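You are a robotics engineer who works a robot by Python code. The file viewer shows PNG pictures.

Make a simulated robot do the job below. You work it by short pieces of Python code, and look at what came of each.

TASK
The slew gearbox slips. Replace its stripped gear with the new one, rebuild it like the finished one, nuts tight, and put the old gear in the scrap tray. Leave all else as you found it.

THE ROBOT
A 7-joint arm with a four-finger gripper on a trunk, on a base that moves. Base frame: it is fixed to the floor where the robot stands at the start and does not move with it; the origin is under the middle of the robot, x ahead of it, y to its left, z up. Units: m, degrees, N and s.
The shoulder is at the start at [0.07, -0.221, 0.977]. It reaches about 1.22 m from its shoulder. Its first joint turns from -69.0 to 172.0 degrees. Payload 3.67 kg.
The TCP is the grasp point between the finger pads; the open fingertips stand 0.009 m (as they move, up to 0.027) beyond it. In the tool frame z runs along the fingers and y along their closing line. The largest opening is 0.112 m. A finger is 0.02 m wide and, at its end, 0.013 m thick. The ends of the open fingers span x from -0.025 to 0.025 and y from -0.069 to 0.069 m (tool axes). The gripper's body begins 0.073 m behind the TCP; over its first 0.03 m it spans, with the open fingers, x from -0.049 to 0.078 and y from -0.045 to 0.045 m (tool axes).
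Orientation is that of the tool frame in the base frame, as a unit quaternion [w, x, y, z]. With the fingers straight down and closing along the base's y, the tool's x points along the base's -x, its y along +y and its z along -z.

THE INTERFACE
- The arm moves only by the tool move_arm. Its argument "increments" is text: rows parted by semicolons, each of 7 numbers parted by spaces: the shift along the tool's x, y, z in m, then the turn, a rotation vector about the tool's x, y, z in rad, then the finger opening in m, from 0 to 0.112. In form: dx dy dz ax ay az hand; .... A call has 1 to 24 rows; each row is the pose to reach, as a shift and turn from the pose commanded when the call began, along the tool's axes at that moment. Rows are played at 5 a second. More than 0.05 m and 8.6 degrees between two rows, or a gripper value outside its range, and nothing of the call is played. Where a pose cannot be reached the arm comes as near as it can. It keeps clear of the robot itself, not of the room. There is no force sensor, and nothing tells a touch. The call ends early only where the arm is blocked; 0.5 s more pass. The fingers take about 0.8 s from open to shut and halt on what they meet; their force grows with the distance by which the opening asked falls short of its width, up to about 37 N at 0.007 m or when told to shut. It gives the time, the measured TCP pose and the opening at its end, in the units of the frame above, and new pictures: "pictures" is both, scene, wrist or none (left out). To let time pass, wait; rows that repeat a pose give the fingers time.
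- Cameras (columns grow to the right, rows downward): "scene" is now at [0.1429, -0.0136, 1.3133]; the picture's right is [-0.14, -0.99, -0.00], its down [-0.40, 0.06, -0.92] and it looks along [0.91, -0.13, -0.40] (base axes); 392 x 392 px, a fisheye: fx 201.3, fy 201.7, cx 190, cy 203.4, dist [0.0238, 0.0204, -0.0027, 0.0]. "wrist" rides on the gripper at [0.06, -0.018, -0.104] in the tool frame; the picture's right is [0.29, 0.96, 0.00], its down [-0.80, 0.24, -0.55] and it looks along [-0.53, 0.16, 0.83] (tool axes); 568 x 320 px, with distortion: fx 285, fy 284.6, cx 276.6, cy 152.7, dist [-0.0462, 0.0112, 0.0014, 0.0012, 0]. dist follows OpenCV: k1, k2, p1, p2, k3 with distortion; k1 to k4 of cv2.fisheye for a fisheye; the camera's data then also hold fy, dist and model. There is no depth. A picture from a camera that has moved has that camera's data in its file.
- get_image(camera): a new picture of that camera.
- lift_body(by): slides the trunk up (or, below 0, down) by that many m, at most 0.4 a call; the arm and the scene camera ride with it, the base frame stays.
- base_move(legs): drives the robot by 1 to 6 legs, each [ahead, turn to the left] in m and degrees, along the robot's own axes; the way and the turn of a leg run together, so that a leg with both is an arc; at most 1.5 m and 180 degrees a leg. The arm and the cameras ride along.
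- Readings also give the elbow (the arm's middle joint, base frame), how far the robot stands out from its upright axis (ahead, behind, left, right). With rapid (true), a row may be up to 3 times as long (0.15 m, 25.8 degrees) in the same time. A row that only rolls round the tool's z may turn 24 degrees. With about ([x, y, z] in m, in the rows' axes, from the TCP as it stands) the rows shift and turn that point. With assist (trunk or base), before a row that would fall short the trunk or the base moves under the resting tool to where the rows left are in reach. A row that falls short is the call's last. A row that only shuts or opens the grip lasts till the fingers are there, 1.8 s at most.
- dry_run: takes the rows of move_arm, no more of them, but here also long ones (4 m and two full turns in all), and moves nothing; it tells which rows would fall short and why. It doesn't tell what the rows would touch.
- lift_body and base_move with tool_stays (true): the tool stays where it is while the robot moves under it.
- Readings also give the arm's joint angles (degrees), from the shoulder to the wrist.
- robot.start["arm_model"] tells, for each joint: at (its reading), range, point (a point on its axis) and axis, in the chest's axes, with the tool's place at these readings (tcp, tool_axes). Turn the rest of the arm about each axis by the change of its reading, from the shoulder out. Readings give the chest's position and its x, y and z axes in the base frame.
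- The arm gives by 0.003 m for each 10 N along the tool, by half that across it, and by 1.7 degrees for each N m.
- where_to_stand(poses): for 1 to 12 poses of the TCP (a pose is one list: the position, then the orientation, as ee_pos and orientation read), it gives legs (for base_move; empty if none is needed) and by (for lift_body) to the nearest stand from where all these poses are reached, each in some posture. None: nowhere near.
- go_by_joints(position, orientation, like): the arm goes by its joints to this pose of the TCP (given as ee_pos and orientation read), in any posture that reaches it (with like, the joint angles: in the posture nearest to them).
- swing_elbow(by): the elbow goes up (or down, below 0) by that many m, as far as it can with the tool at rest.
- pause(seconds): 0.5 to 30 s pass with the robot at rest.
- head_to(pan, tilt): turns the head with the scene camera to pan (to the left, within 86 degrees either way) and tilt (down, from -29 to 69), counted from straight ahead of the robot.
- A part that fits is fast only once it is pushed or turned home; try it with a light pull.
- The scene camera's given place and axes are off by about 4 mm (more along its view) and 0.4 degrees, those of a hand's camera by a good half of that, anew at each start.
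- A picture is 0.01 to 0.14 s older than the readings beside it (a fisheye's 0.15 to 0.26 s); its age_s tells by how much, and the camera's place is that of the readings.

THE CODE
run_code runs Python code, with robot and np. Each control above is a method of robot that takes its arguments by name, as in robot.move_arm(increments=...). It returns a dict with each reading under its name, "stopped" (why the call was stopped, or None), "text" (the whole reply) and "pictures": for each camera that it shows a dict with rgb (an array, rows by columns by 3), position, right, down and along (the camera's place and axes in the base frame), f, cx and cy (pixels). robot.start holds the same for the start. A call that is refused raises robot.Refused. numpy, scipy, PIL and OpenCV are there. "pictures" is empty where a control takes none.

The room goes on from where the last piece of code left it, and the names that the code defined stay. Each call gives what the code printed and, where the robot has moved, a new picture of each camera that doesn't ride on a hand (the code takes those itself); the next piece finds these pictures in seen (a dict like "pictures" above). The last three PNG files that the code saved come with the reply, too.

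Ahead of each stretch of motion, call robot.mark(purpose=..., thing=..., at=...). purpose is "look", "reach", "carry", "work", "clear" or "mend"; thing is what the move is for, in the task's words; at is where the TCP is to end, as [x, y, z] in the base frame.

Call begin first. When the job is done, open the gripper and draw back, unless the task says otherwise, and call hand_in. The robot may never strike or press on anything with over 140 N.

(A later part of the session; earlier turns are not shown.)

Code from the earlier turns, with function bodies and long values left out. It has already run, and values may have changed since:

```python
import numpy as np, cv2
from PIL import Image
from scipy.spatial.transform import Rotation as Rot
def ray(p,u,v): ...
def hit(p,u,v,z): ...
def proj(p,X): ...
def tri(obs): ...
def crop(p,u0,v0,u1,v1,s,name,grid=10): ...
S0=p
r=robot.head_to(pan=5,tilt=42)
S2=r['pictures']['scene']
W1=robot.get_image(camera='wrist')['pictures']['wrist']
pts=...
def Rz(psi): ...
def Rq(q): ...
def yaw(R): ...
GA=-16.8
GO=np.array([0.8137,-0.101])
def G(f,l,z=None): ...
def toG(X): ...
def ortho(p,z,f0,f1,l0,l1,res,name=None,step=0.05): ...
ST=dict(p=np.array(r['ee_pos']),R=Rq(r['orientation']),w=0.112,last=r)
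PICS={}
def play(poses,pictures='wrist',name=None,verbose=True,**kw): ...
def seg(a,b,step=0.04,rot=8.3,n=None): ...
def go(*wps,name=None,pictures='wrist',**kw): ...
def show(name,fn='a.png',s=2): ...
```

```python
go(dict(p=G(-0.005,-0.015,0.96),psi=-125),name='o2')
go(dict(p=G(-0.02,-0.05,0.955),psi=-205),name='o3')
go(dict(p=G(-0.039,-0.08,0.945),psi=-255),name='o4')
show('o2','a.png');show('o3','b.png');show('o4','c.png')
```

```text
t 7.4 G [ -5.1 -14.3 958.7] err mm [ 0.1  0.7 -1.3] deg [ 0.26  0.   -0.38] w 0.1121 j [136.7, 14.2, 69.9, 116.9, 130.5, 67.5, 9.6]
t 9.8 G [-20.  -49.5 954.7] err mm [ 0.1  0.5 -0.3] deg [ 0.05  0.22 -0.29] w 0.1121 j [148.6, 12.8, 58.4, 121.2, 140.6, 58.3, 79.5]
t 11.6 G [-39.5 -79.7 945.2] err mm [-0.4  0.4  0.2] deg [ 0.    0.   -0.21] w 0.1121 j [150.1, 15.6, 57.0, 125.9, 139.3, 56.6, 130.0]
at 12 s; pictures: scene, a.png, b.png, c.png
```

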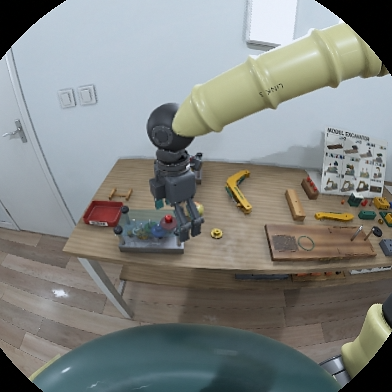

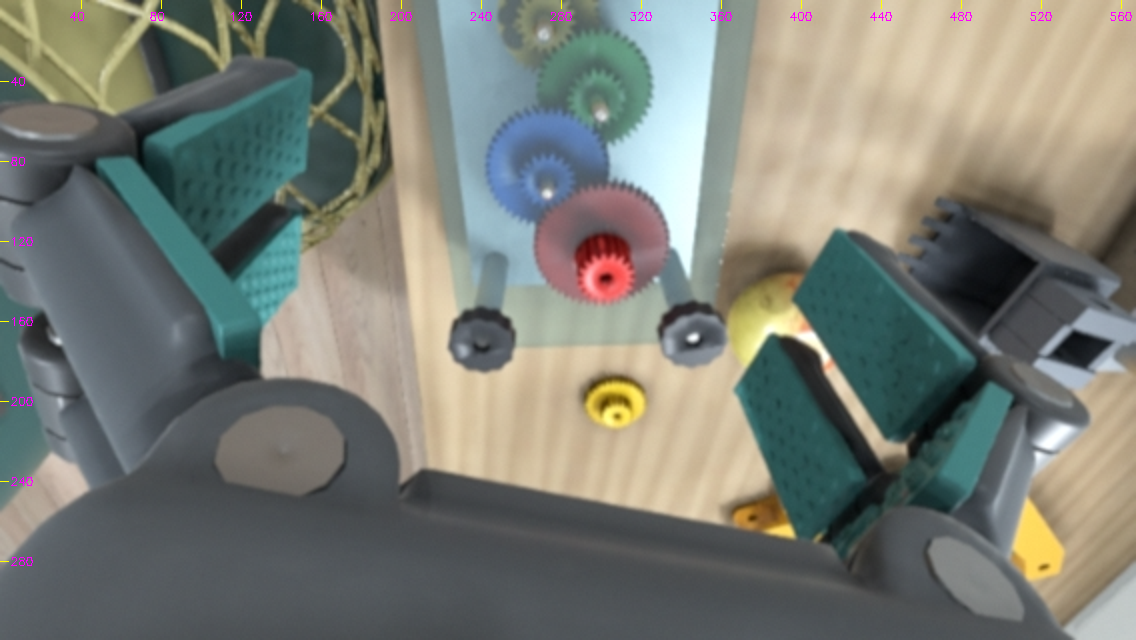

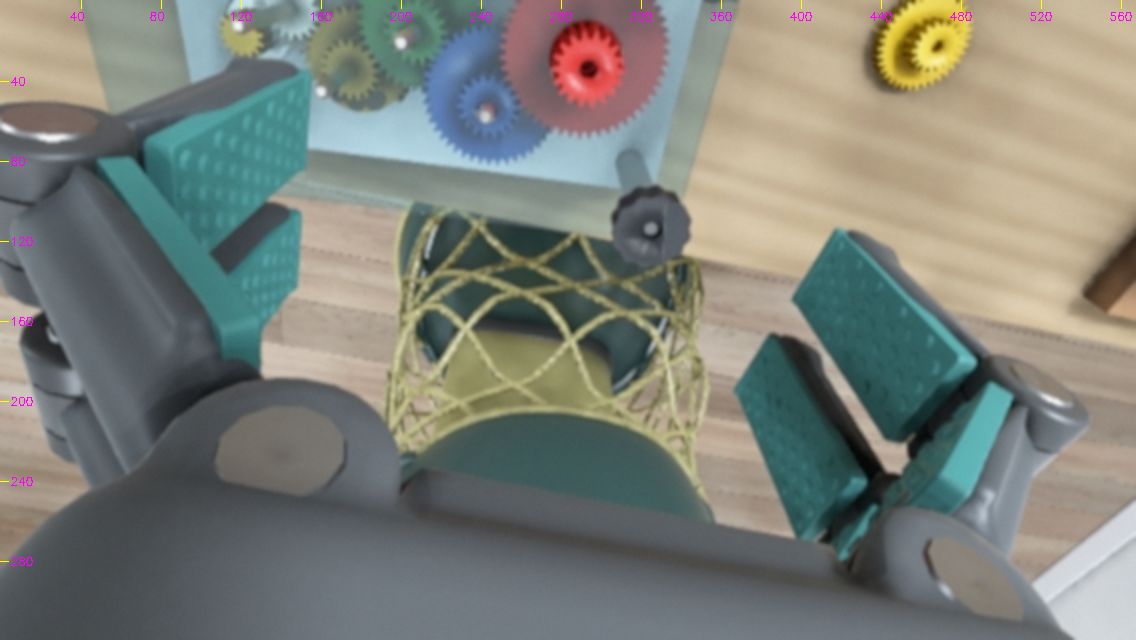

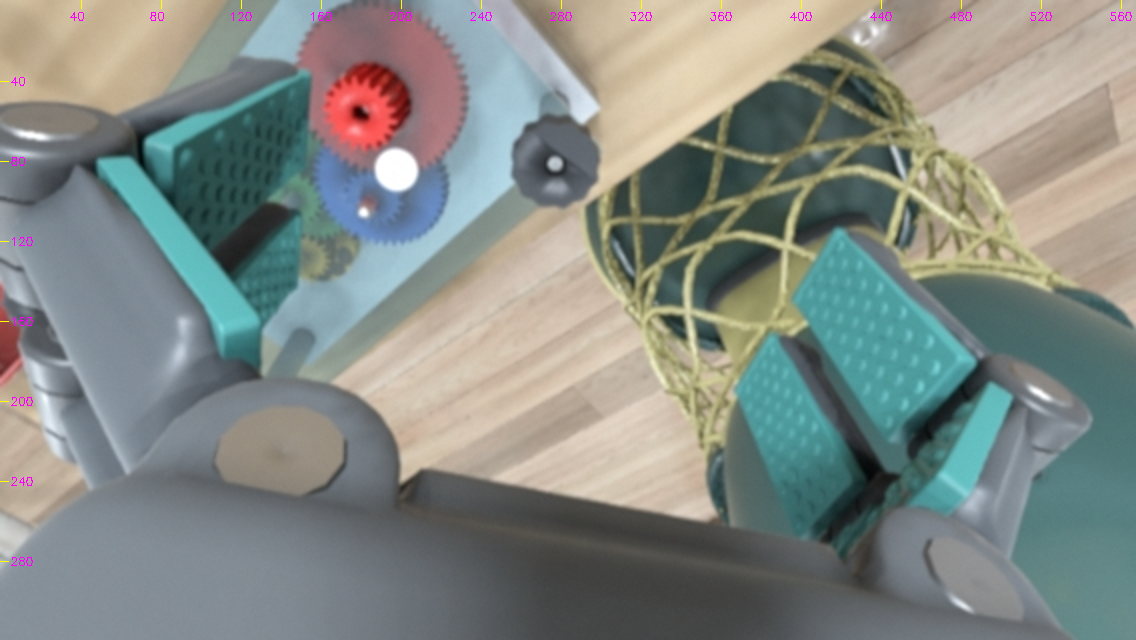

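```python
W1['ee']=np.array(r['ee_pos']);W1['R']=Rq(r['orientation']);W1['w']=.112;PICS['o0']=W1
OBS={
'o0':dict(FL=(236,62.3),BL=(225.3,146.7),FR=(17,21),W=(189.5,101),Y=(164,79.5)),
'o1':dict(FL=(388.5,22),BL=(369,139.5),FR=(110,32),BR=(147.5,146.5),W=(321,90),Y=(288.3,68.5),Gn=(253.7,93.3),B=(213.3,69),Rh=(173.3,104.3)),
'o2':dict(FR=(241,170.5),BR=(346,168.5),Y=(272,16.5),Gn=(300.3,56.5),B=(273.5,95.5),Rh=(302.5,138.5),N=(308,207.5)),
'o3':dict(FR=(325,114),W=(119,13),Y=(160,45),Gn=(200.5,21),B=(242.5,57.5),Rh=(294.5,34),N=(469,22.5)),
'o4':dict(FR=(277,81.5),B=(181.5,105.5),Rh=(180,55.5)),
}
def patches(items,fn,h=9,s=10,cols=7):
    T=[]
    for P,lab,(u,v) in items:
        M=np.array([[1/s,0,u-h+0.5/s],[0,1/s,v-h+0.5/s]])
        a=cv2.warpAffine(P['rgb'],M,(2*h*s,2*h*s),flags=cv2.INTER_CUBIC|cv2.WARP_INVERSE_MAP).copy()
        c=h*s
        for d in(-1,1):
            cv2.line(a,(c+d*int(c*.55),c),(c+d*c,c),(0,255,0),1);cv2.line(a,(c,c+d*int(c*.55)),(c,c+d*c),(0,255,0),1)
        cv2.circle(a,(c,c),1,(255,0,0),-1)
        cv2.putText(a,lab,(2,12),0,.45,(255,255,0),1);T.append(a)
    while len(T)%cols:T.append(np.zeros_like(T[0]))
    Image.fromarray(np.vstack([np.hstack(T[i:i+cols]) for i in range(0,len(T),cols)])).save(fn)
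def blob(P,u,v,rad=4.5,dark=False):
    g=P['rgb'].astype(float).mean(2) if not dark else -P['rgb'][...,0].astype(float)
    for it in range(4):
        s=4;n=int(rad*s)
        M=np.array([[1/s,0,u-n/s],[0,1/s,v-n/s]])
        a=cv2.warpAffine(g,M,(2*n+1,2*n+1),flags=cv2.INTER_CUBIC|cv2.WARP_INVERSE_MAP,borderMode=cv2.BORDER_REPLICATE)
        yy,xx=np.mgrid[-n:n+1,-n:n+1]/s; rr=np.hypot(xx,yy)
        hi=np.percentile(a[rr<2],60); lo=np.percentile(a[(rr>rad-1)&(rr<rad)],70)
        wgt=np.clip((a-lo)/(hi-lo+1e-6)-0.35,0,0.3)*(rr<rad)
        if wgt.sum()<1e-6: break
        u+=(wgt*xx).sum()/wgt.sum(); v+=(wgt*yy).sum()/wgt.sum()
    return (u,v)
OB2={}
for k,d in OBS.items():
    OB2[k]={}
    for f,(u,v) in d.items():
        q=blob(PICS[k],u,v,rad=5.5 if f in('FL','FR','BL','BR','Rh') else 4,dark=f in('Rh','N'))
        OB2[k][f]=q if np.hypot(q[0]-u,q[1]-v)<1.3 else (u,v)
patches([(PICS[k],k+f,uv) for k,d in OB2.items() for f,uv in d.items()],'a.png')
```

```text
at 12 s; pictures: a.png
```

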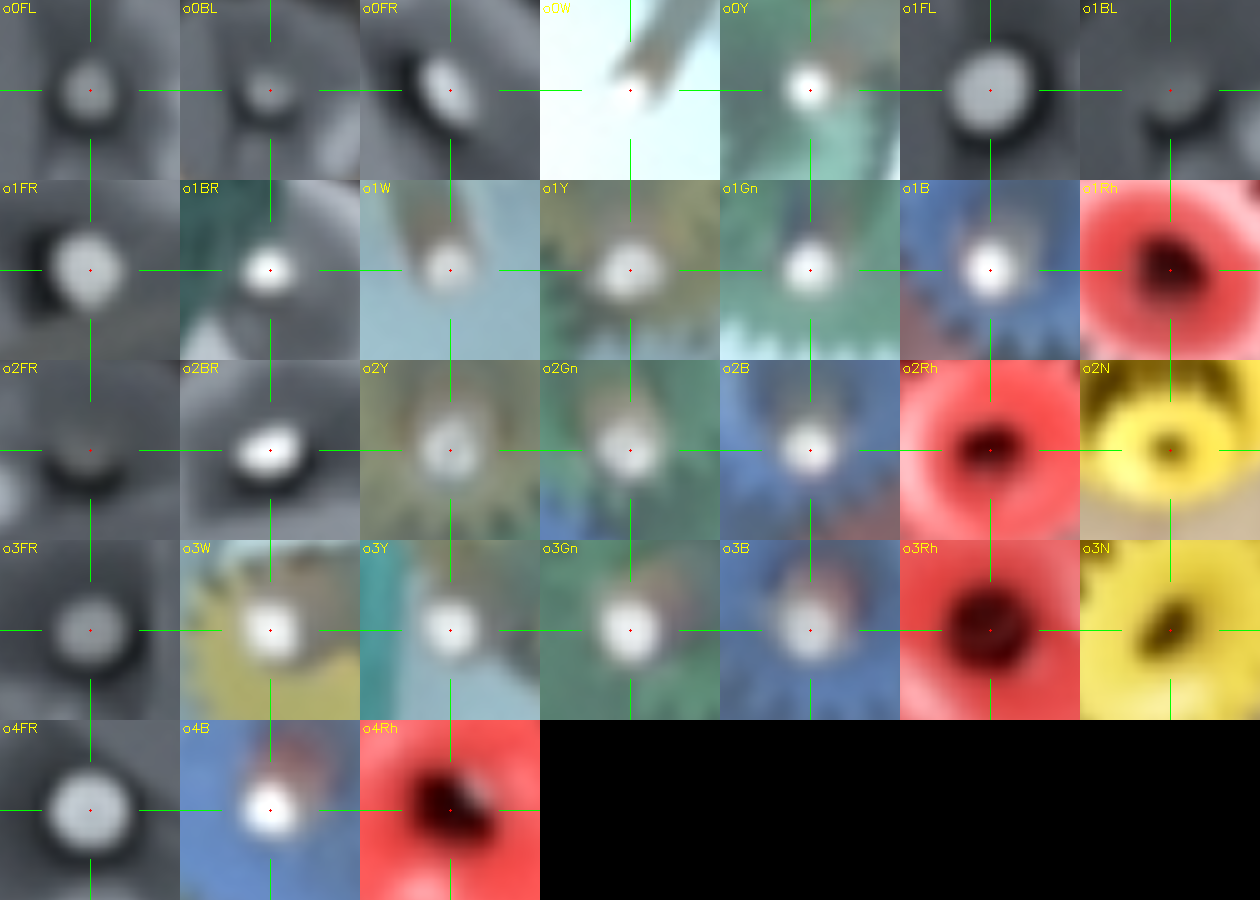

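```python
from scipy.optimize import least_squares
def camR(P): return np.stack([P['right'],P['down'],P['along']],1)
for k,P in PICS.items(): print(k,P['R'].T@(P['position']-P['ee']),(P['R'].T@camR(P)).T.ravel(),P['age_s'])
MT0=np.mean([P['R'].T@(P['position']-P['ee']) for P in PICS.values()],0)
MR0=Rot.from_matrix([P['R'].T@camR(P) for P in PICS.values()]).mean().as_matrix()
def toolpose(P):
    R=Rot.from_matrix(camR(P)@MR0.T).as_matrix(); return P['position']-R@MT0,R
CAL=np.zeros(6)
def cam(P,cal=None,dp=None):
    cal=CAL if cal is None else cal
    t,R=toolpose(P)
    if dp is not None: t=t+dp[:3]; R=Rot.from_rotvec(dp[3:]).as_matrix()@R
    C=R@Rot.from_rotvec(cal[3:]).as_matrix()@MR0
    Q=dict(P); Q['position']=t+R@(MT0+cal[:3]); Q['right'],Q['down'],Q['along']=C.T; Q['tp']=t;Q['tR']=R
    return Q
def BA(OB,sp=0.0003,sr=0.0008,spx=0.3,verbose=True,extra=None):
    ks=list(OB); fs=sorted({f for d in OB.values() for f in d if sum(f in e for e in OB.values())>=2})
    X0=[tri([(cam(PICS[k]),*OB[k][f]) for k in ks if f in OB[k]])[0] for f in fs]
    def un(x): return x[:6],x[6:6+6*len(ks)].reshape(-1,6),dict(zip(fs,x[6+6*len(ks):].reshape(-1,3)))
    def res(x,det=False):
        cal,dp,X=un(x); o=[cal[:3]/0.002,cal[3:]/0.004,(dp[:,:3]/sp).ravel(),(dp[:,3:]/sr).ravel()];D={}
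        for i,k in enumerate(ks):
            ff=[f for f in OB[k] if f in X]
            if not ff: continue
            e=proj(cam(PICS[k],cal,dp[i]),[X[f] for f in ff])-np.array([OB[k][f] for f in ff]); o.append(e.ravel()/spx);D[k]=dict(zip(ff,np.round(e,1).tolist()))
        if extra: o.append(extra(cal,X))
        return D if det else np.concatenate(o)
    x0=np.concatenate([CAL,np.zeros(6*len(ks)),np.ravel(X0)])
    s=least_squares(res,x0,x_scale=0.001,loss='soft_l1',f_scale=2)
    cal,dp,X=un(s.x); sd=np.sqrt(np.diag(np.linalg.inv(s.jac.T@s.jac))); sc,_,sX=un(sd)
    if verbose:
        print('cal',cal[:3]*1000,np.degrees(cal[3:]),'sd',sc[:3]*1000,np.degrees(sc[3:]))
        for f in fs: print(f,np.round(toG(X[f])*1000,2),np.round(sX[f]*1000,2))
        if verbose>1:
            D=res(s.x,True)
            for i,k in enumerate(ks): print(k,np.round(dp[i,:3]*1000,2),np.round(np.degrees(dp[i,3:]),2),D.get(k))
    return cal,X,dict(zip(ks,dp))
CAL,XF,DP=BA(OB2,verbose=2)
```

```text
o1 [ 0.0582 -0.0193 -0.1033] [ 0.2889  0.9573  0.0007 -0.7971  0.2409 -0.5537 -0.5303  0.1594  0.8327] 0.032
o2 [ 0.0594 -0.0178 -0.1038] [ 0.291   0.9567  0.0007 -0.7968  0.2428 -0.5533 -0.5296  0.1605  0.8329] 0.039
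o3 [ 0.0619 -0.0165 -0.1041] [ 0.289   0.9573 -0.0028 -0.7975  0.2392 -0.5539 -0.5296  0.1624  0.8325] 0.044
o4 [ 0.0623 -0.0178 -0.1027] [ 0.2888  0.9574 -0.0026 -0.7978  0.2391 -0.5536 -0.5294  0.162   0.8328] 0.048
o0 [ 0.0605 -0.0189 -0.1037] [ 0.2885  0.9575 -0.0002 -0.7978  0.2403 -0.5528 -0.5293  0.1597  0.8332] 0.027
cal [-0.4781 -1.018  -0.1287] [-0.2256 -0.2187 -0.1553] sd [0.6878 0.4959 2.0009] [0.115  0.1701 0.1893]
B [ -7.91 -28.11 882.47] [0.23 0.21 2.17]
BL [ 45.04  80.62 888.38] [0.73 0.49 2.31]
BR [ 45.5  -83.59 891.19] [0.52 0.8  2.34]
FL [-35.96  80.16 889.25] [0.42 0.41 2.22]
FR [-34.76 -85.63 888.74] [0.34 0.36 2.16]
Gn [  9.96  -2.25 882.77] [0.27 0.24 2.19]
N [  28.39 -203.27  811.27] [0.85 1.93 3.49]
Rh [ 12.12 -56.19 892.13] [0.31 0.28 2.15]
W [  8.4   44.16 882.72] [0.31 0.34 2.17]
Y [ -7.19  21.71 882.61] [0.24 0.26 2.17]
o0 [ 0.26  0.23 -0.1 ] [ 0.02 -0.01  0.01] {'FL': [0.0, 0.1], 'BL': [0.0, -0.2], 'FR': [0.1, 0.1], 'W': [0.2, 0.4], 'Y': [-0.1, -0.2]}
o1 [-1.07 -0.02 -0.86] [0.01 0.01 0.  ] {'FL': [-0.0, -0.1], 'BL': [0.0, 0.1], 'FR': [0.2, 0.2], 'BR': [0.0, -0.0], 'W': [-0.3, -0.2], 'Y': [-0.0, -0.1], 'Gn': [0.0, -0.0], 'B': [-0.2, -0.1], 'Rh': [0.0, -0.4]}
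o2 [ 0.13 -0.69  0.46] [-0.02  0.   -0.01] {'FR': [-0.3, 0.3], 'BR': [0.0, 0.1], 'Y': [0.2, 0.0], 'Gn': [-0.0, 0.0], 'B': [-0.1, -0.1], 'Rh': [0.4, 0.0], 'N': [-0.1, 0.1]}
o3 [0.09 0.33 0.11] [ 0.02 -0.01  0.  ] {'FR': [-0.1, -0.0], 'W': [-0.1, 0.1], 'Y': [-0.1, 0.0], 'Gn': [-0.0, -0.0], 'B': [-0.0, -0.1], 'Rh': [0.1, 0.1], 'N': [-0.0, -0.1]}
o4 [ 0.07 -0.03  0.12] [ 0.   -0.01  0.  ] {'FR': [0.2, -0.1], 'B': [-0.1, 0.0], 'Rh': [-0.1, 0.1]}
at 12 s; pictures: none, as the robot has not moved
```

```python
for i in range(3):
    q=robot.get_image(camera='wrist'); P=q['pictures']['wrist']
    print(q['text']); t,R=toolpose(P); print(toG(t)*1000,yaw(R),P['age_s'])
print(toG(toolpose(PICS['o4'])[0])*1000, toG(PICS['o4']['ee'])*1000,toG(ST['p'])*1000)
print(ST['last']['text'])
print(MT0)
for k,P_ in PICS.items():
    if 'cp' in P_: print(k,(toolpose(P_)[0]-P_['cp'])*1000,(P_['ee']-P_['cp'])*1000, np.degrees(Rot.from_matrix(toolpose(P_)[1]@P_['cR'].T).as_rotvec()))
print(np.abs(P['rgb'].astype(int)-PICS['o4']['rgb']).mean())
```

```text
taken
[-38.9192 -81.5471 944.3819] 104.765851743958 0.048
taken
[-38.9192 -81.5471 944.3819] 104.765851743958 0.048
taken
[-38.9192 -81.5471 944.3819] 104.765851743958 0.048
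[-38.9192 -81.5471 944.3819] [-39.5426 -79.7321 945.2   ] [-39. -80. 945.]
clock: 11.6
ee_pos: [0.7528, -0.1659, 0.9452]
orientation: [0.0, 0.792, -0.61, 0.0]
width: 0.1121
joint angles: [150.1, 15.6, 57.0, 125.9, 139.3, 56.6, 130.0]
elbow: [0.4925, -0.4919, 1.4095]
joints allow a turn about the tool's z of: [60.0, -330.0]
trunk travel left (down, up): [-0.425, 0.415]
robot x, y, heading: [0.3024, -0.0582, -22.0]
stands out: [0.536, 0.28, 0.3, 0.423]
chest position: [0.2994, -0.0581, 0.9776]
chest axes: [[0.9287, -0.3708, -0.0003], [0.3708, 0.9287, 0.0], [0.0003, -0.0002, 1.0]]
head pan, tilt: [4.9, 42.0]
[ 0.0605 -0.018  -0.1035]
o1 [ 3.2613 -1.8099  0.6919] [2.1511 0.695  0.9   ] [ 0.0205 -0.0228 -0.0435]
o2 [-0.3205 -0.242  -0.9988] [ 0.1221  0.7146 -1.3   ] [ 0.2928  0.0868 -0.2781]
o3 [ 0.6369 -1.6876  0.2576] [ 0.098   0.4853 -0.3   ] [-0.0575  0.2669 -0.3068]
o4 [-0.3698 -1.5044 -0.6181] [-0.442   0.4133  0.2   ] [-0.0482  0.0901 -0.2341]
15.964937279929577
at 12 s; pictures: none, as the robot has not moved
```

```python
for f,uv in OB2['o4'].items(): print(f,uv,blob(P,*uv,rad=5.5 if f!='B' else 4,dark=f=='Rh'))
Image.fromarray(np.vstack([P['rgb'],PICS['o4']['rgb']])).save('a.png')
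A=np.vstack([np.hstack([Q['R'],np.eye(3)]) for Q in PICS.values()]); b=np.concatenate([Q['position']-Q['ee'] for Q in PICS.values()])
A2=np.vstack([A,np.eye(6)[[5]]]);b2=np.append(b,0)
x=np.linalg.lstsq(A2,b2,rcond=None)[0];print(x*1000,(A@x-b).reshape(-1,3)*1000)
toolpose_cam=toolpose
for mode in('ee','cam','cmd'):
    def toolpose(P,mode=mode):
        t,R=toolpose_cam(P)
        if mode=='ee': return P['ee'],R
        if mode=='cmd': return P.get('cp',P['ee']),R
        return t,R
    print(mode);CAL=np.zeros(6);BA(OB2,sp=0.0007,verbose=2)
```

```text
FR (np.float64(277.12474153986545), np.float64(81.29354888040788)) (np.float64(277.0960112722318), np.float64(81.28951972949433))
B (np.float64(181.31376884368146), np.float64(105.76925424497101)) (np.float64(181.33810221796696), np.float64(105.79101513191405))
Rh (np.float64(179.56903421872073), np.float64(56.2227007180883)) (np.float64(179.56520089676735), np.float64(56.225653442995245))
[  60.5827  -18.0648 -103.5239    0.2432   -1.5828   -0.0013] [[-0.9993  0.7942  0.2244]
 [ 0.7022 -0.4934 -0.3121]
 [-0.2605  0.3751 -0.5304]
 [ 0.0775  0.155   0.8226]
 [ 0.48   -0.8309 -0.2034]]
ee
cal [-1.2748 -0.8628 -0.0122] [-0.1298 -0.1519 -0.0261] sd [0.8357 0.6139 1.9997] [0.1274 0.1744 0.2039]
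B [ -8.73 -26.27 884.2 ] [0.36 0.39 2.49]
BL [ 44.05  81.27 889.44] [0.97 0.7  2.6 ]
BR [ 44.09 -81.41 892.57] [0.64 1.04 2.61]
FL [-36.21  81.01 890.4 ] [0.53 0.73 2.51]
FR [-35.45 -83.22 890.27] [0.49 0.64 2.46]
Gn [  9.01  -0.74 884.37] [0.43 0.38 2.51]
N [  26.84 -199.82  813.18] [0.93 2.36 3.9 ]
Rh [ 11.06 -54.12 893.74] [0.42 0.54 2.44]
W [  7.54  45.25 884.24] [0.51 0.51 2.49]
Y [ -7.93  23.03 884.15] [0.4  0.41 2.49]
o0 [ 0.12  0.52 -0.62] [ 0.01 -0.    0.  ] {'FL': [0.0, 0.0], 'BL': [0.0, -0.2], 'FR': [0.1, 0.0], 'W': [0.2, 0.4], 'Y': [-0.2, -0.2]}
o1 [-0.09 -0.58 -1.28] [ 0. -0.  0.] {'FL': [-0.0, -0.0], 'BL': [0.0, 0.2], 'FR': [0.2, 0.2], 'BR': [-0.0, 0.0], 'W': [-0.2, -0.2], 'Y': [0.0, -0.1], 'Gn': [0.0, 0.1], 'B': [-0.2, 0.0], 'Rh': [0.0, -0.2]}
o2 [-0.18 -0.02  1.05] [-0.01  0.01 -0.01] {'FR': [-0.4, 0.2], 'BR': [-0.0, -0.0], 'Y': [0.2, -0.0], 'Gn': [-0.1, 0.0], 'B': [-0.1, -0.1], 'Rh': [0.4, -0.0], 'N': [-0.0, 0.0]}
o3 [ 0.31 -0.04  0.6 ] [ 0. -0. -0.] {'FR': [0.0, 0.1], 'W': [-0.0, 0.1], 'Y': [-0.1, -0.0], 'Gn': [0.0, -0.1], 'B': [-0.1, -0.1], 'Rh': [0.1, 0.1], 'N': [-0.0, -0.0]}
o4 [-0.15  0.12  0.12] [ 0. -0.  0.] {'FR': [0.1, -0.1], 'B': [-0.0, -0.0], 'Rh': [-0.0, 0.1]}
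cam
cal [-0.5608 -0.4983 -0.0303] [-0.1101 -0.1574 -0.0756] sd [0.8405 0.6184 1.9998] [0.1251 0.1736 0.2101]
B [ -7.91 -28.12 882.14] [0.38 0.39 2.48]
BL [ 45.39  80.69 887.42] [0.97 0.7  2.58]
BR [ 45.57 -83.81 890.65] [0.66 1.02 2.6 ]
FL [-35.77  80.35 888.39] [0.55 0.73 2.49]
FR [-34.85 -85.7  888.36] [0.5  0.63 2.45]
Gn [ 10.01  -2.26 882.34] [0.45 0.39 2.49]
N [  28.22 -203.67  810.29] [0.97 2.36 3.92]
Rh [ 12.12 -56.27 891.81] [0.45 0.53 2.43]
W [  8.48  44.25 882.27] [0.52 0.52 2.47]
Y [ -7.14  21.77 882.15] [0.42 0.42 2.48]
o0 [ 0.58  0.43 -0.33] [ 0.01 -0.    0.01] {'FL': [0.0, 0.0], 'BL': [0.0, -0.2], 'FR': [0.1, 0.0], 'W': [0.2, 0.5], 'Y': [-0.2, -0.2]}
o1 [-1.03 -0.13 -1.09] [0. 0. 0.] {'FL': [-0.0, -0.0], 'BL': [0.0, 0.2], 'FR': [0.2, 0.2], 'BR': [-0.0, 0.0], 'W': [-0.1, -0.2], 'Y': [0.1, -0.1], 'Gn': [0.0, 0.0], 'B': [-0.2, -0.0], 'Rh': [-0.0, -0.3]}
o2 [ 0.11 -0.59  0.85] [-0.01  0.   -0.01] {'FR': [-0.3, 0.2], 'BR': [-0.0, -0.0], 'Y': [0.2, 0.0], 'Gn': [-0.1, 0.0], 'B': [-0.1, -0.1], 'Rh': [0.4, -0.0], 'N': [-0.0, 0.0]}
o3 [0.08 0.41 0.1 ] [ 0. -0. -0.] {'FR': [-0.0, 0.0], 'W': [0.0, 0.1], 'Y': [-0.1, -0.0], 'Gn': [0.0, -0.1], 'B': [-0.0, -0.1], 'Rh': [0.1, 0.1], 'N': [-0.0, -0.0]}
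o4 [ 0.1  -0.13  0.37] [ 0. -0.  0.] {'FR': [0.1, -0.1], 'B': [-0.1, 0.0], 'Rh': [-0.1, 0.1]}
cmd
cal [-1.5731 -0.3671  0.0227] [-0.0662 -0.1037  0.0147] sd [0.8507 0.624  1.9998] [0.1232 0.1701 0.2083]
B [ -8.89 -26.93 883.93] [0.41 0.4  2.47]
BL [ 44.11  80.8  888.94] [0.98 0.69 2.57]
BR [ 44.04 -82.24 892.25] [0.69 1.03 2.59]
FL [-36.31  80.6  889.98] [0.55 0.71 2.48]
FR [-35.66 -83.93 890.08] [0.52 0.64 2.44]
Gn [  8.89  -1.36 884.08] [0.47 0.38 2.49]
N [  26.64 -200.87  812.5 ] [0.98 2.34 3.87]
Rh [ 10.9  -54.83 893.54] [0.48 0.54 2.42]
W [  7.43  44.74 883.96] [0.53 0.5  2.46]
Y [ -8.06  22.49 883.85] [0.43 0.41 2.47]
o0 [-0.36  0.09 -0.52] [0.01 0.   0.  ] {'FL': [0.0, 0.0], 'BL': [0.0, -0.2], 'FR': [0.1, 0.0], 'W': [0.1, 0.4], 'Y': [-0.2, -0.3]}
o1 [ 1.4  -0.49 -0.29] [ 0.   -0.01  0.01] {'FL': [-0.0, -0.0], 'BL': [0.0, 0.2], 'FR': [0.2, 0.2], 'BR': [-0.0, 0.0], 'W': [-0.1, -0.2], 'Y': [0.1, -0.1], 'Gn': [0.0, 0.1], 'B': [-0.2, 0.0], 'Rh': [-0.0, -0.2]}
o2 [-0.43  0.59  0.19] [ 0.    0.01 -0.01] {'FR': [-0.3, 0.1], 'BR': [-0.0, -0.1], 'Y': [0.2, 0.0], 'Gn': [-0.2, 0.0], 'B': [-0.1, -0.1], 'Rh': [0.4, -0.0], 'N': [-0.0, 0.0]}
o3 [ 0.38 -0.01  0.43] [ 0. -0. -0.] {'FR': [0.0, 0.1], 'W': [0.0, 0.1], 'Y': [-0.1, -0.0], 'Gn': [0.0, -0.1], 'B': [-0.1, -0.1], 'Rh': [0.1, 0.1], 'N': [-0.0, -0.0]}
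o4 [-0.66 -0.16  0.18] [-0.  0.  0.] {'FR': [0.1, -0.1], 'B': [-0.0, 0.0], 'Rh': [-0.0, 0.1]}
at 12 s; pictures: a.png
```

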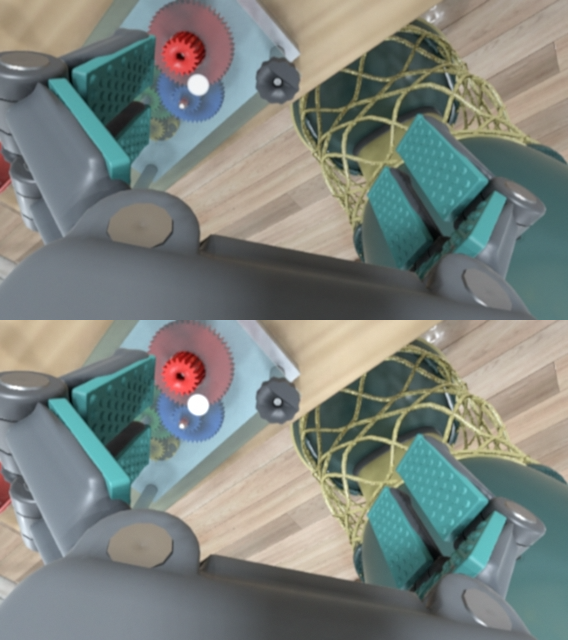

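```python
avg=np.mean([PICS[k]['rgb'].astype(float) for k in('o0','o1','o2','o3','o4')]+[W1['rgb'].astype(float)],0).astype(np.uint8)
a=crop(avg,60,20,180,170,8,'a.png');b=crop(avg,355,100,505,285,7,'b.png')
PT=dict(PICS['o4']);PT.update(position=MT0,right=MR0[:,0],down=MR0[:,1],along=MR0[:,2])
for y in(-.056,.056):
    print(proj(PT,[[x,y,0.009] for x in(.025,.005,-.005,-.025)]).round(1).tolist())
```

```text
[[153.8, 39.5], [150.5, 87.5], [149.1, 108.6], [146.9, 145.9]]
[[413.9, 116.1], [391.5, 152.2], [381.4, 168.3], [363.3, 197.2]]
at 12 s; pictures: a.png, b.png
```

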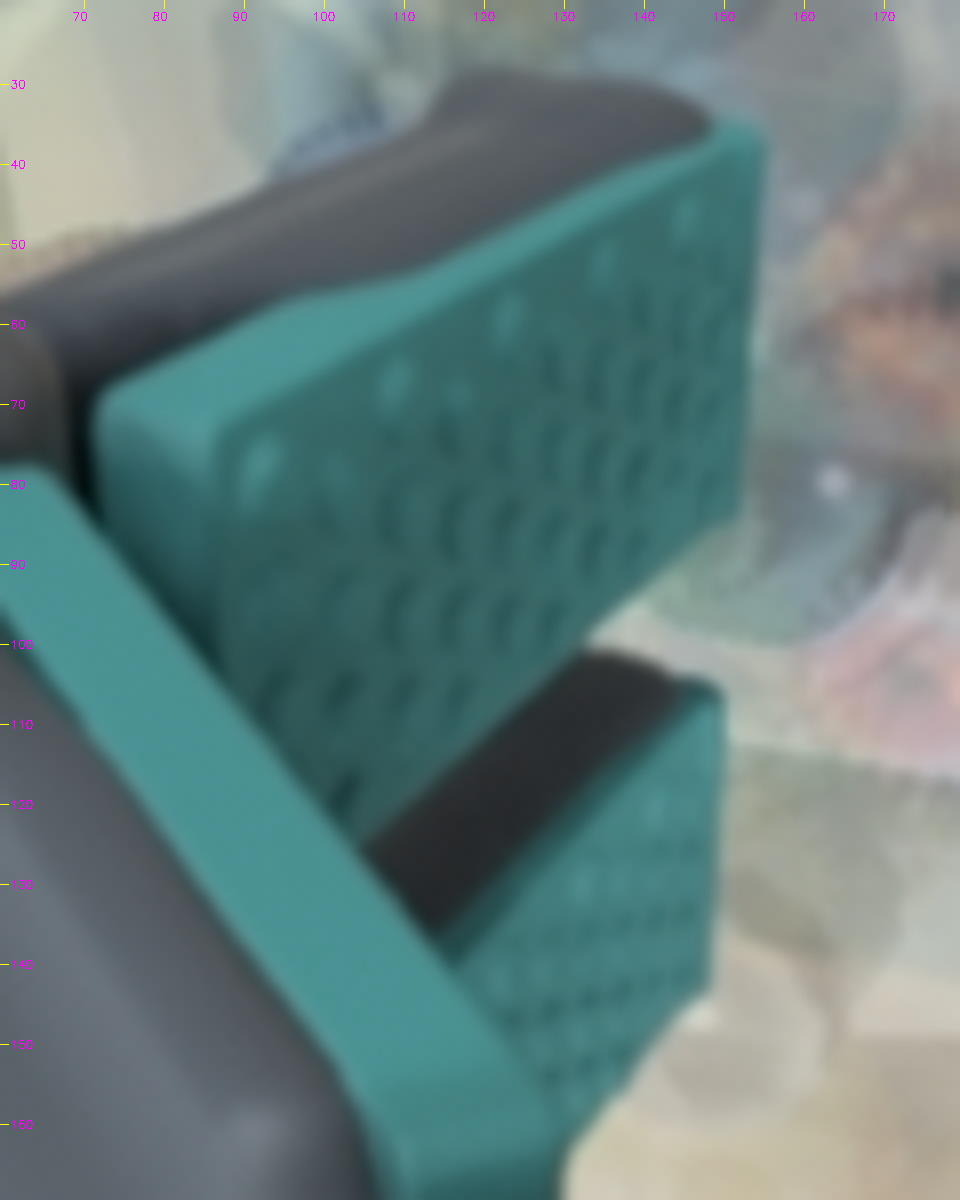

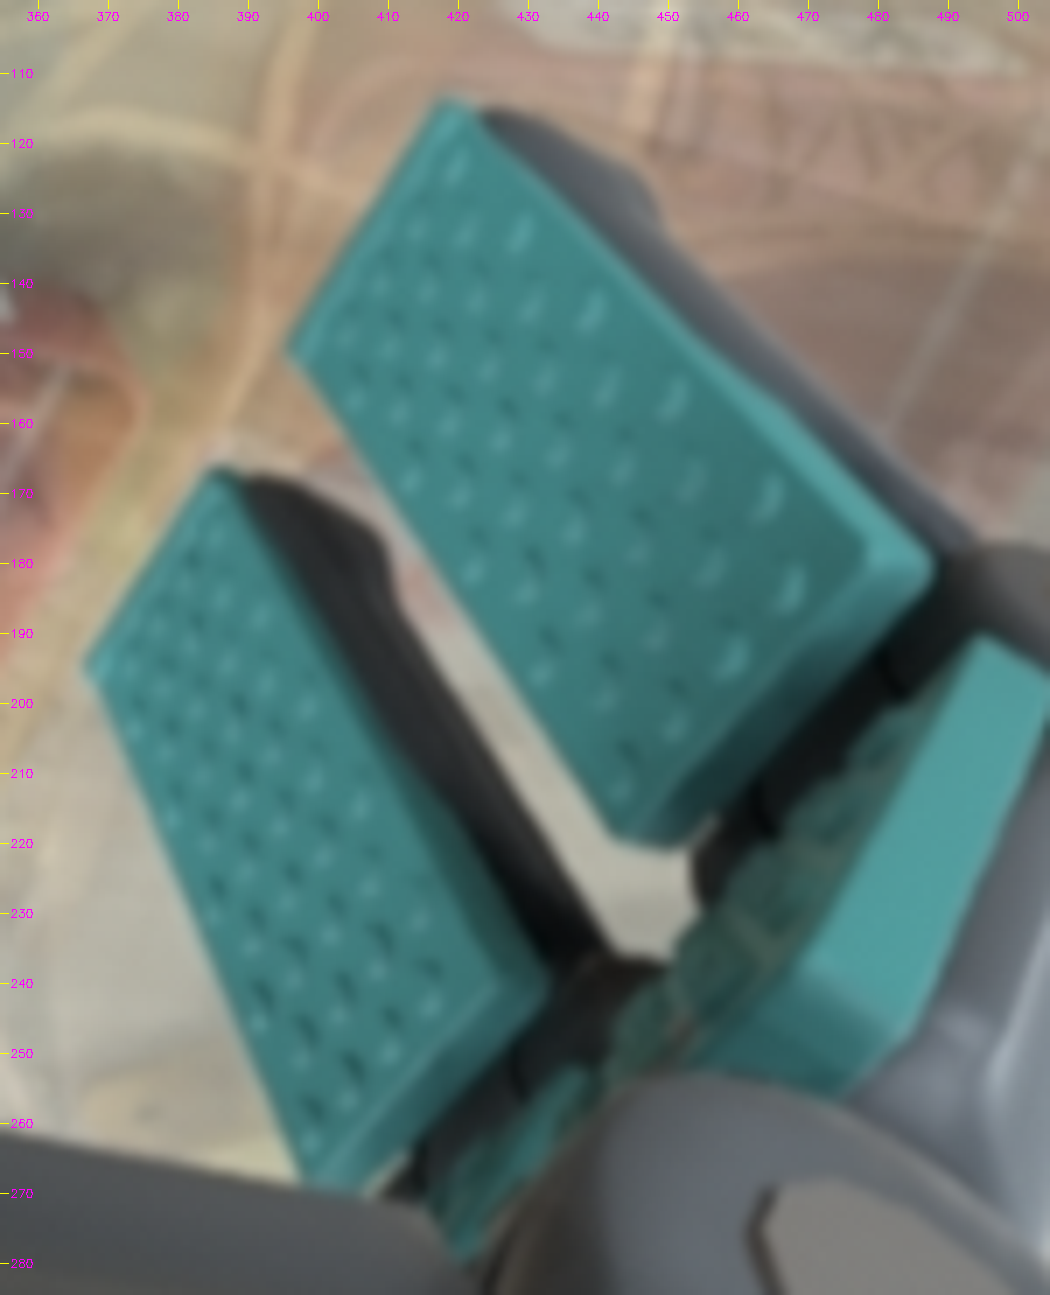

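```python
COFF=np.array([0.00024,-0.00158,0])
def toolpose(P):
    t,R=toolpose_cam(P)
    return (0.5*(t-COFF)+0.5*P['ee'] if 'ee' in P else t-COFF),R
def toolcam(cal=None):
    cal=CAL if cal is None else cal
    C=Rot.from_rotvec(cal[3:]).as_matrix()@MR0
    Q=dict(PT);Q.update(position=MT0+cal[:3],right=C[:,0],down=C[:,1],along=C[:,2]);return Q
padpx=np.array([(155.4,36.3),(152.3,83.8),(150.3,106),(148.2,143.3),(417.8,112.8),(395.2,149.6),(385.0,165.5),(366.2,194.6)])
padX=np.array([[x,y,0.009] for y in(-.056,.056) for x in(.025,.005,-.005,-.025)])
def extra(cal,X): return (proj(toolcam(cal),padX)-padpx).ravel()/1.0
CAL=np.zeros(6)
CAL,XF,DP=BA(OB2,sp=0.0005,verbose=2,extra=extra)
print((proj(toolcam(),padX)-padpx).round(1).tolist())
def C(k): return cam(PICS[k],dp=DP.get(k))
a=ortho(C('o1'),0.883,-0.07,0.07,-0.11,0.11,0.0002,'a.png',step=0.01)
a=ortho(C('o2'),0.883,-0.07,0.07,-0.11,0.11,0.0002,'b.png',step=0.01)
a=ortho(C('o3'),0.883,-0.07,0.07,-0.11,0.11,0.0002,'c.png',step=0.01)
```

```text
cal [-1.5312 -0.9995  0.4403] [-0.1869 -0.1448  0.0499] sd [0.3922 0.3647 0.3452] [0.1092 0.154  0.1267]
B [ -8.77 -26.4  883.69] [0.27 0.28 0.79]
BL [ 44.28  81.15 888.92] [0.77 0.41 1.2 ]
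BR [ 43.91 -81.55 892.18] [0.43 0.8  1.15]
FL [-36.07  80.98 889.88] [0.42 0.41 1.04]
FR [-35.57 -83.27 889.82] [0.35 0.35 0.75]
Gn [  9.    -0.89 883.93] [0.29 0.28 0.82]
N [  26.57 -200.23  812.55] [0.71 2.01 2.81]
Rh [ 10.96 -54.26 893.25] [0.3  0.33 0.74]
W [  7.61  45.1  883.77] [0.34 0.33 0.8 ]
Y [ -7.89  22.9  883.7 ] [0.29 0.28 0.8 ]
o0 [ 0.26  0.22 -0.4 ] [ 0.01 -0.    0.01] {'FL': [0.0, 0.0], 'BL': [0.0, -0.2], 'FR': [0.1, 0.1], 'W': [0.1, 0.4], 'Y': [-0.2, -0.2]}
o1 [-0.72 -0.08 -1.14] [0.01 0.   0.  ] {'FL': [-0.0, -0.0], 'BL': [0.0, 0.2], 'FR': [0.2, 0.2], 'BR': [-0.0, 0.0], 'W': [-0.2, -0.2], 'Y': [0.0, -0.1], 'Gn': [0.0, 0.0], 'B': [-0.2, -0.0], 'Rh': [0.0, -0.3]}
o2 [ 0.25 -0.28  0.76] [-0.01  0.01 -0.01] {'FR': [-0.4, 0.3], 'BR': [-0.0, -0.0], 'Y': [0.2, -0.0], 'Gn': [-0.1, 0.0], 'B': [-0.1, -0.1], 'Rh': [0.4, -0.0], 'N': [-0.1, 0.1]}
o3 [0.27 0.03 0.31] [ 0.01 -0.01  0.  ] {'FR': [0.0, 0.1], 'W': [-0.0, 0.0], 'Y': [-0.1, -0.0], 'Gn': [0.0, -0.0], 'B': [-0.0, -0.1], 'Rh': [0.2, 0.1], 'N': [-0.0, -0.1]}
o4 [-0.18  0.11  0.23] [ 0. -0.  0.] {'FR': [0.1, -0.1], 'B': [-0.1, 0.0], 'Rh': [-0.0, 0.1]}
[[0.1, -0.8], [-0.2, 0.6], [0.3, -0.2], [0.1, 0.3], [-0.2, 0.2], [-0.4, -0.1], [-0.5, 0.3], [-0.1, 0.3]]
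at 12 s; pictures: a.png, b.png, c.png
```

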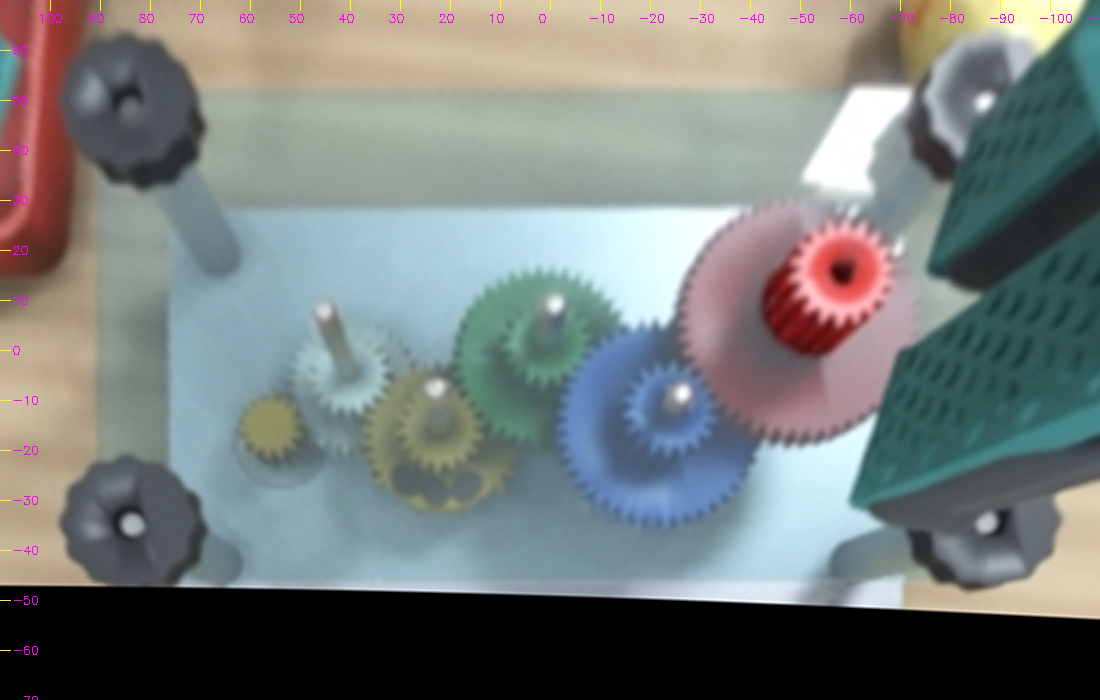

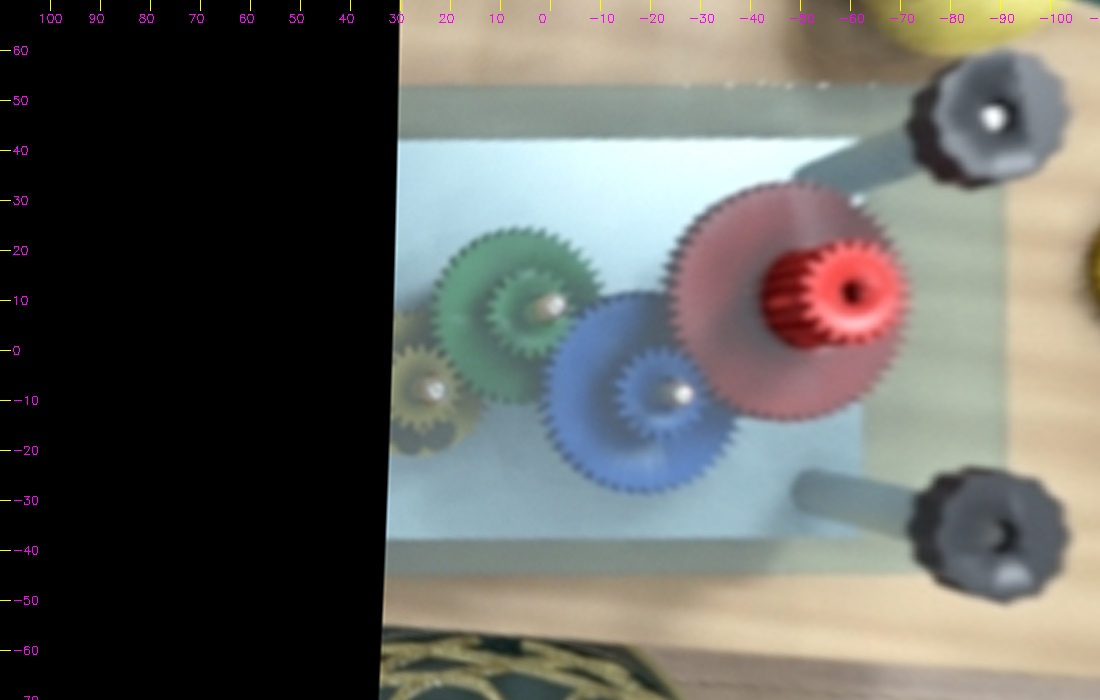

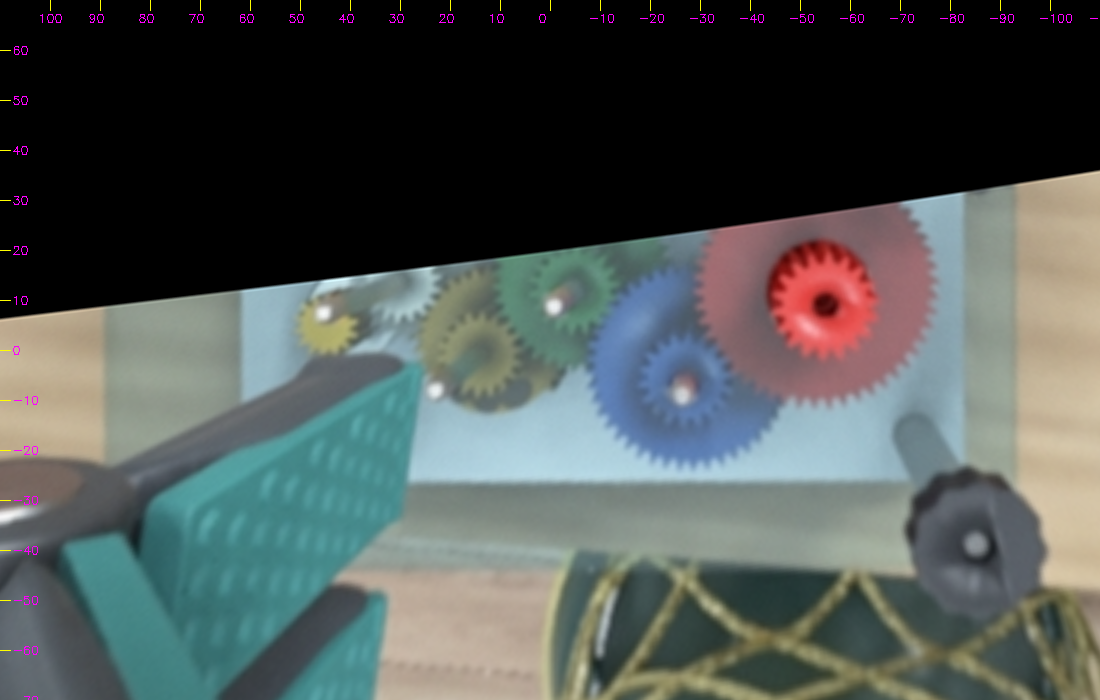

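```python
def circ(c,r,z,n=48):
    a=np.linspace(0,2*np.pi,n+1); return np.stack([c[0]+r*np.cos(a),c[1]+r*np.sin(a),np.full(n+1,z)],1)
def rect(f0,f1,l0,l1,z):
    cs=[G(f0,l0,z),G(f0,l1,z),G(f1,l1,z),G(f1,l0,z),G(f0,l0,z)]
    return np.vstack([np.linspace(cs[i],cs[i+1],12) for i in range(4)])
def overlay(Q,curves,box,s,fn=None,grid=20,dots=True):
    u0,v0,u1,v1=box
    a=crop(Q,u0,v0,u1,v1,s,'tmp.jpg',grid).copy()
    for cv_,col in curves:
        uv=(proj(Q,cv_)-[u0,v0]+.5)*s-.5
        if np.abs(uv).max()>1e5: continue
        if dots:
            for x,y in uv: cv2.circle(a,(int(round(x*16)),int(round(y*16))),20,col,-1,cv2.LINE_AA,4)
        else: cv2.polylines(a,[np.round(uv*16).astype(np.int32)],False,col,1,cv2.LINE_AA,4)
    if fn: Image.fromarray(a).save(fn)
    return a
def edgefit(Q,c,r,z,ang,span=0.002,score=None):
    pass
ST4={'FL':G(-.0359,.081),'FR':G(-.0356,-.0831),'BL':G(.0441,.0811),'BR':G(.0443,-.0829)}
M=[]
for c in ST4.values(): M+=[(circ(c,.013,.891,24),(255,0,0)),(circ(c,.013,.881,24),(0,255,0)),(circ(c,.005,.821,16),(255,255,0))]
M+=[(rect(-.0458,.0542,-.093,.091,.880),(255,0,255)),(rect(-.0458,.0542,-.093,.091,.821),(0,0,255))]
overlay(C('o2'),M,(200,100,380,220),7,'a.png')
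overlay(C('o1'),M,(300,0,430,170),6,'b.png')
overlay(C('o4'),M,(200,0,330,120),8,'c.png')
```

```text
at 12 s; pictures: a.png, b.png, c.png
```

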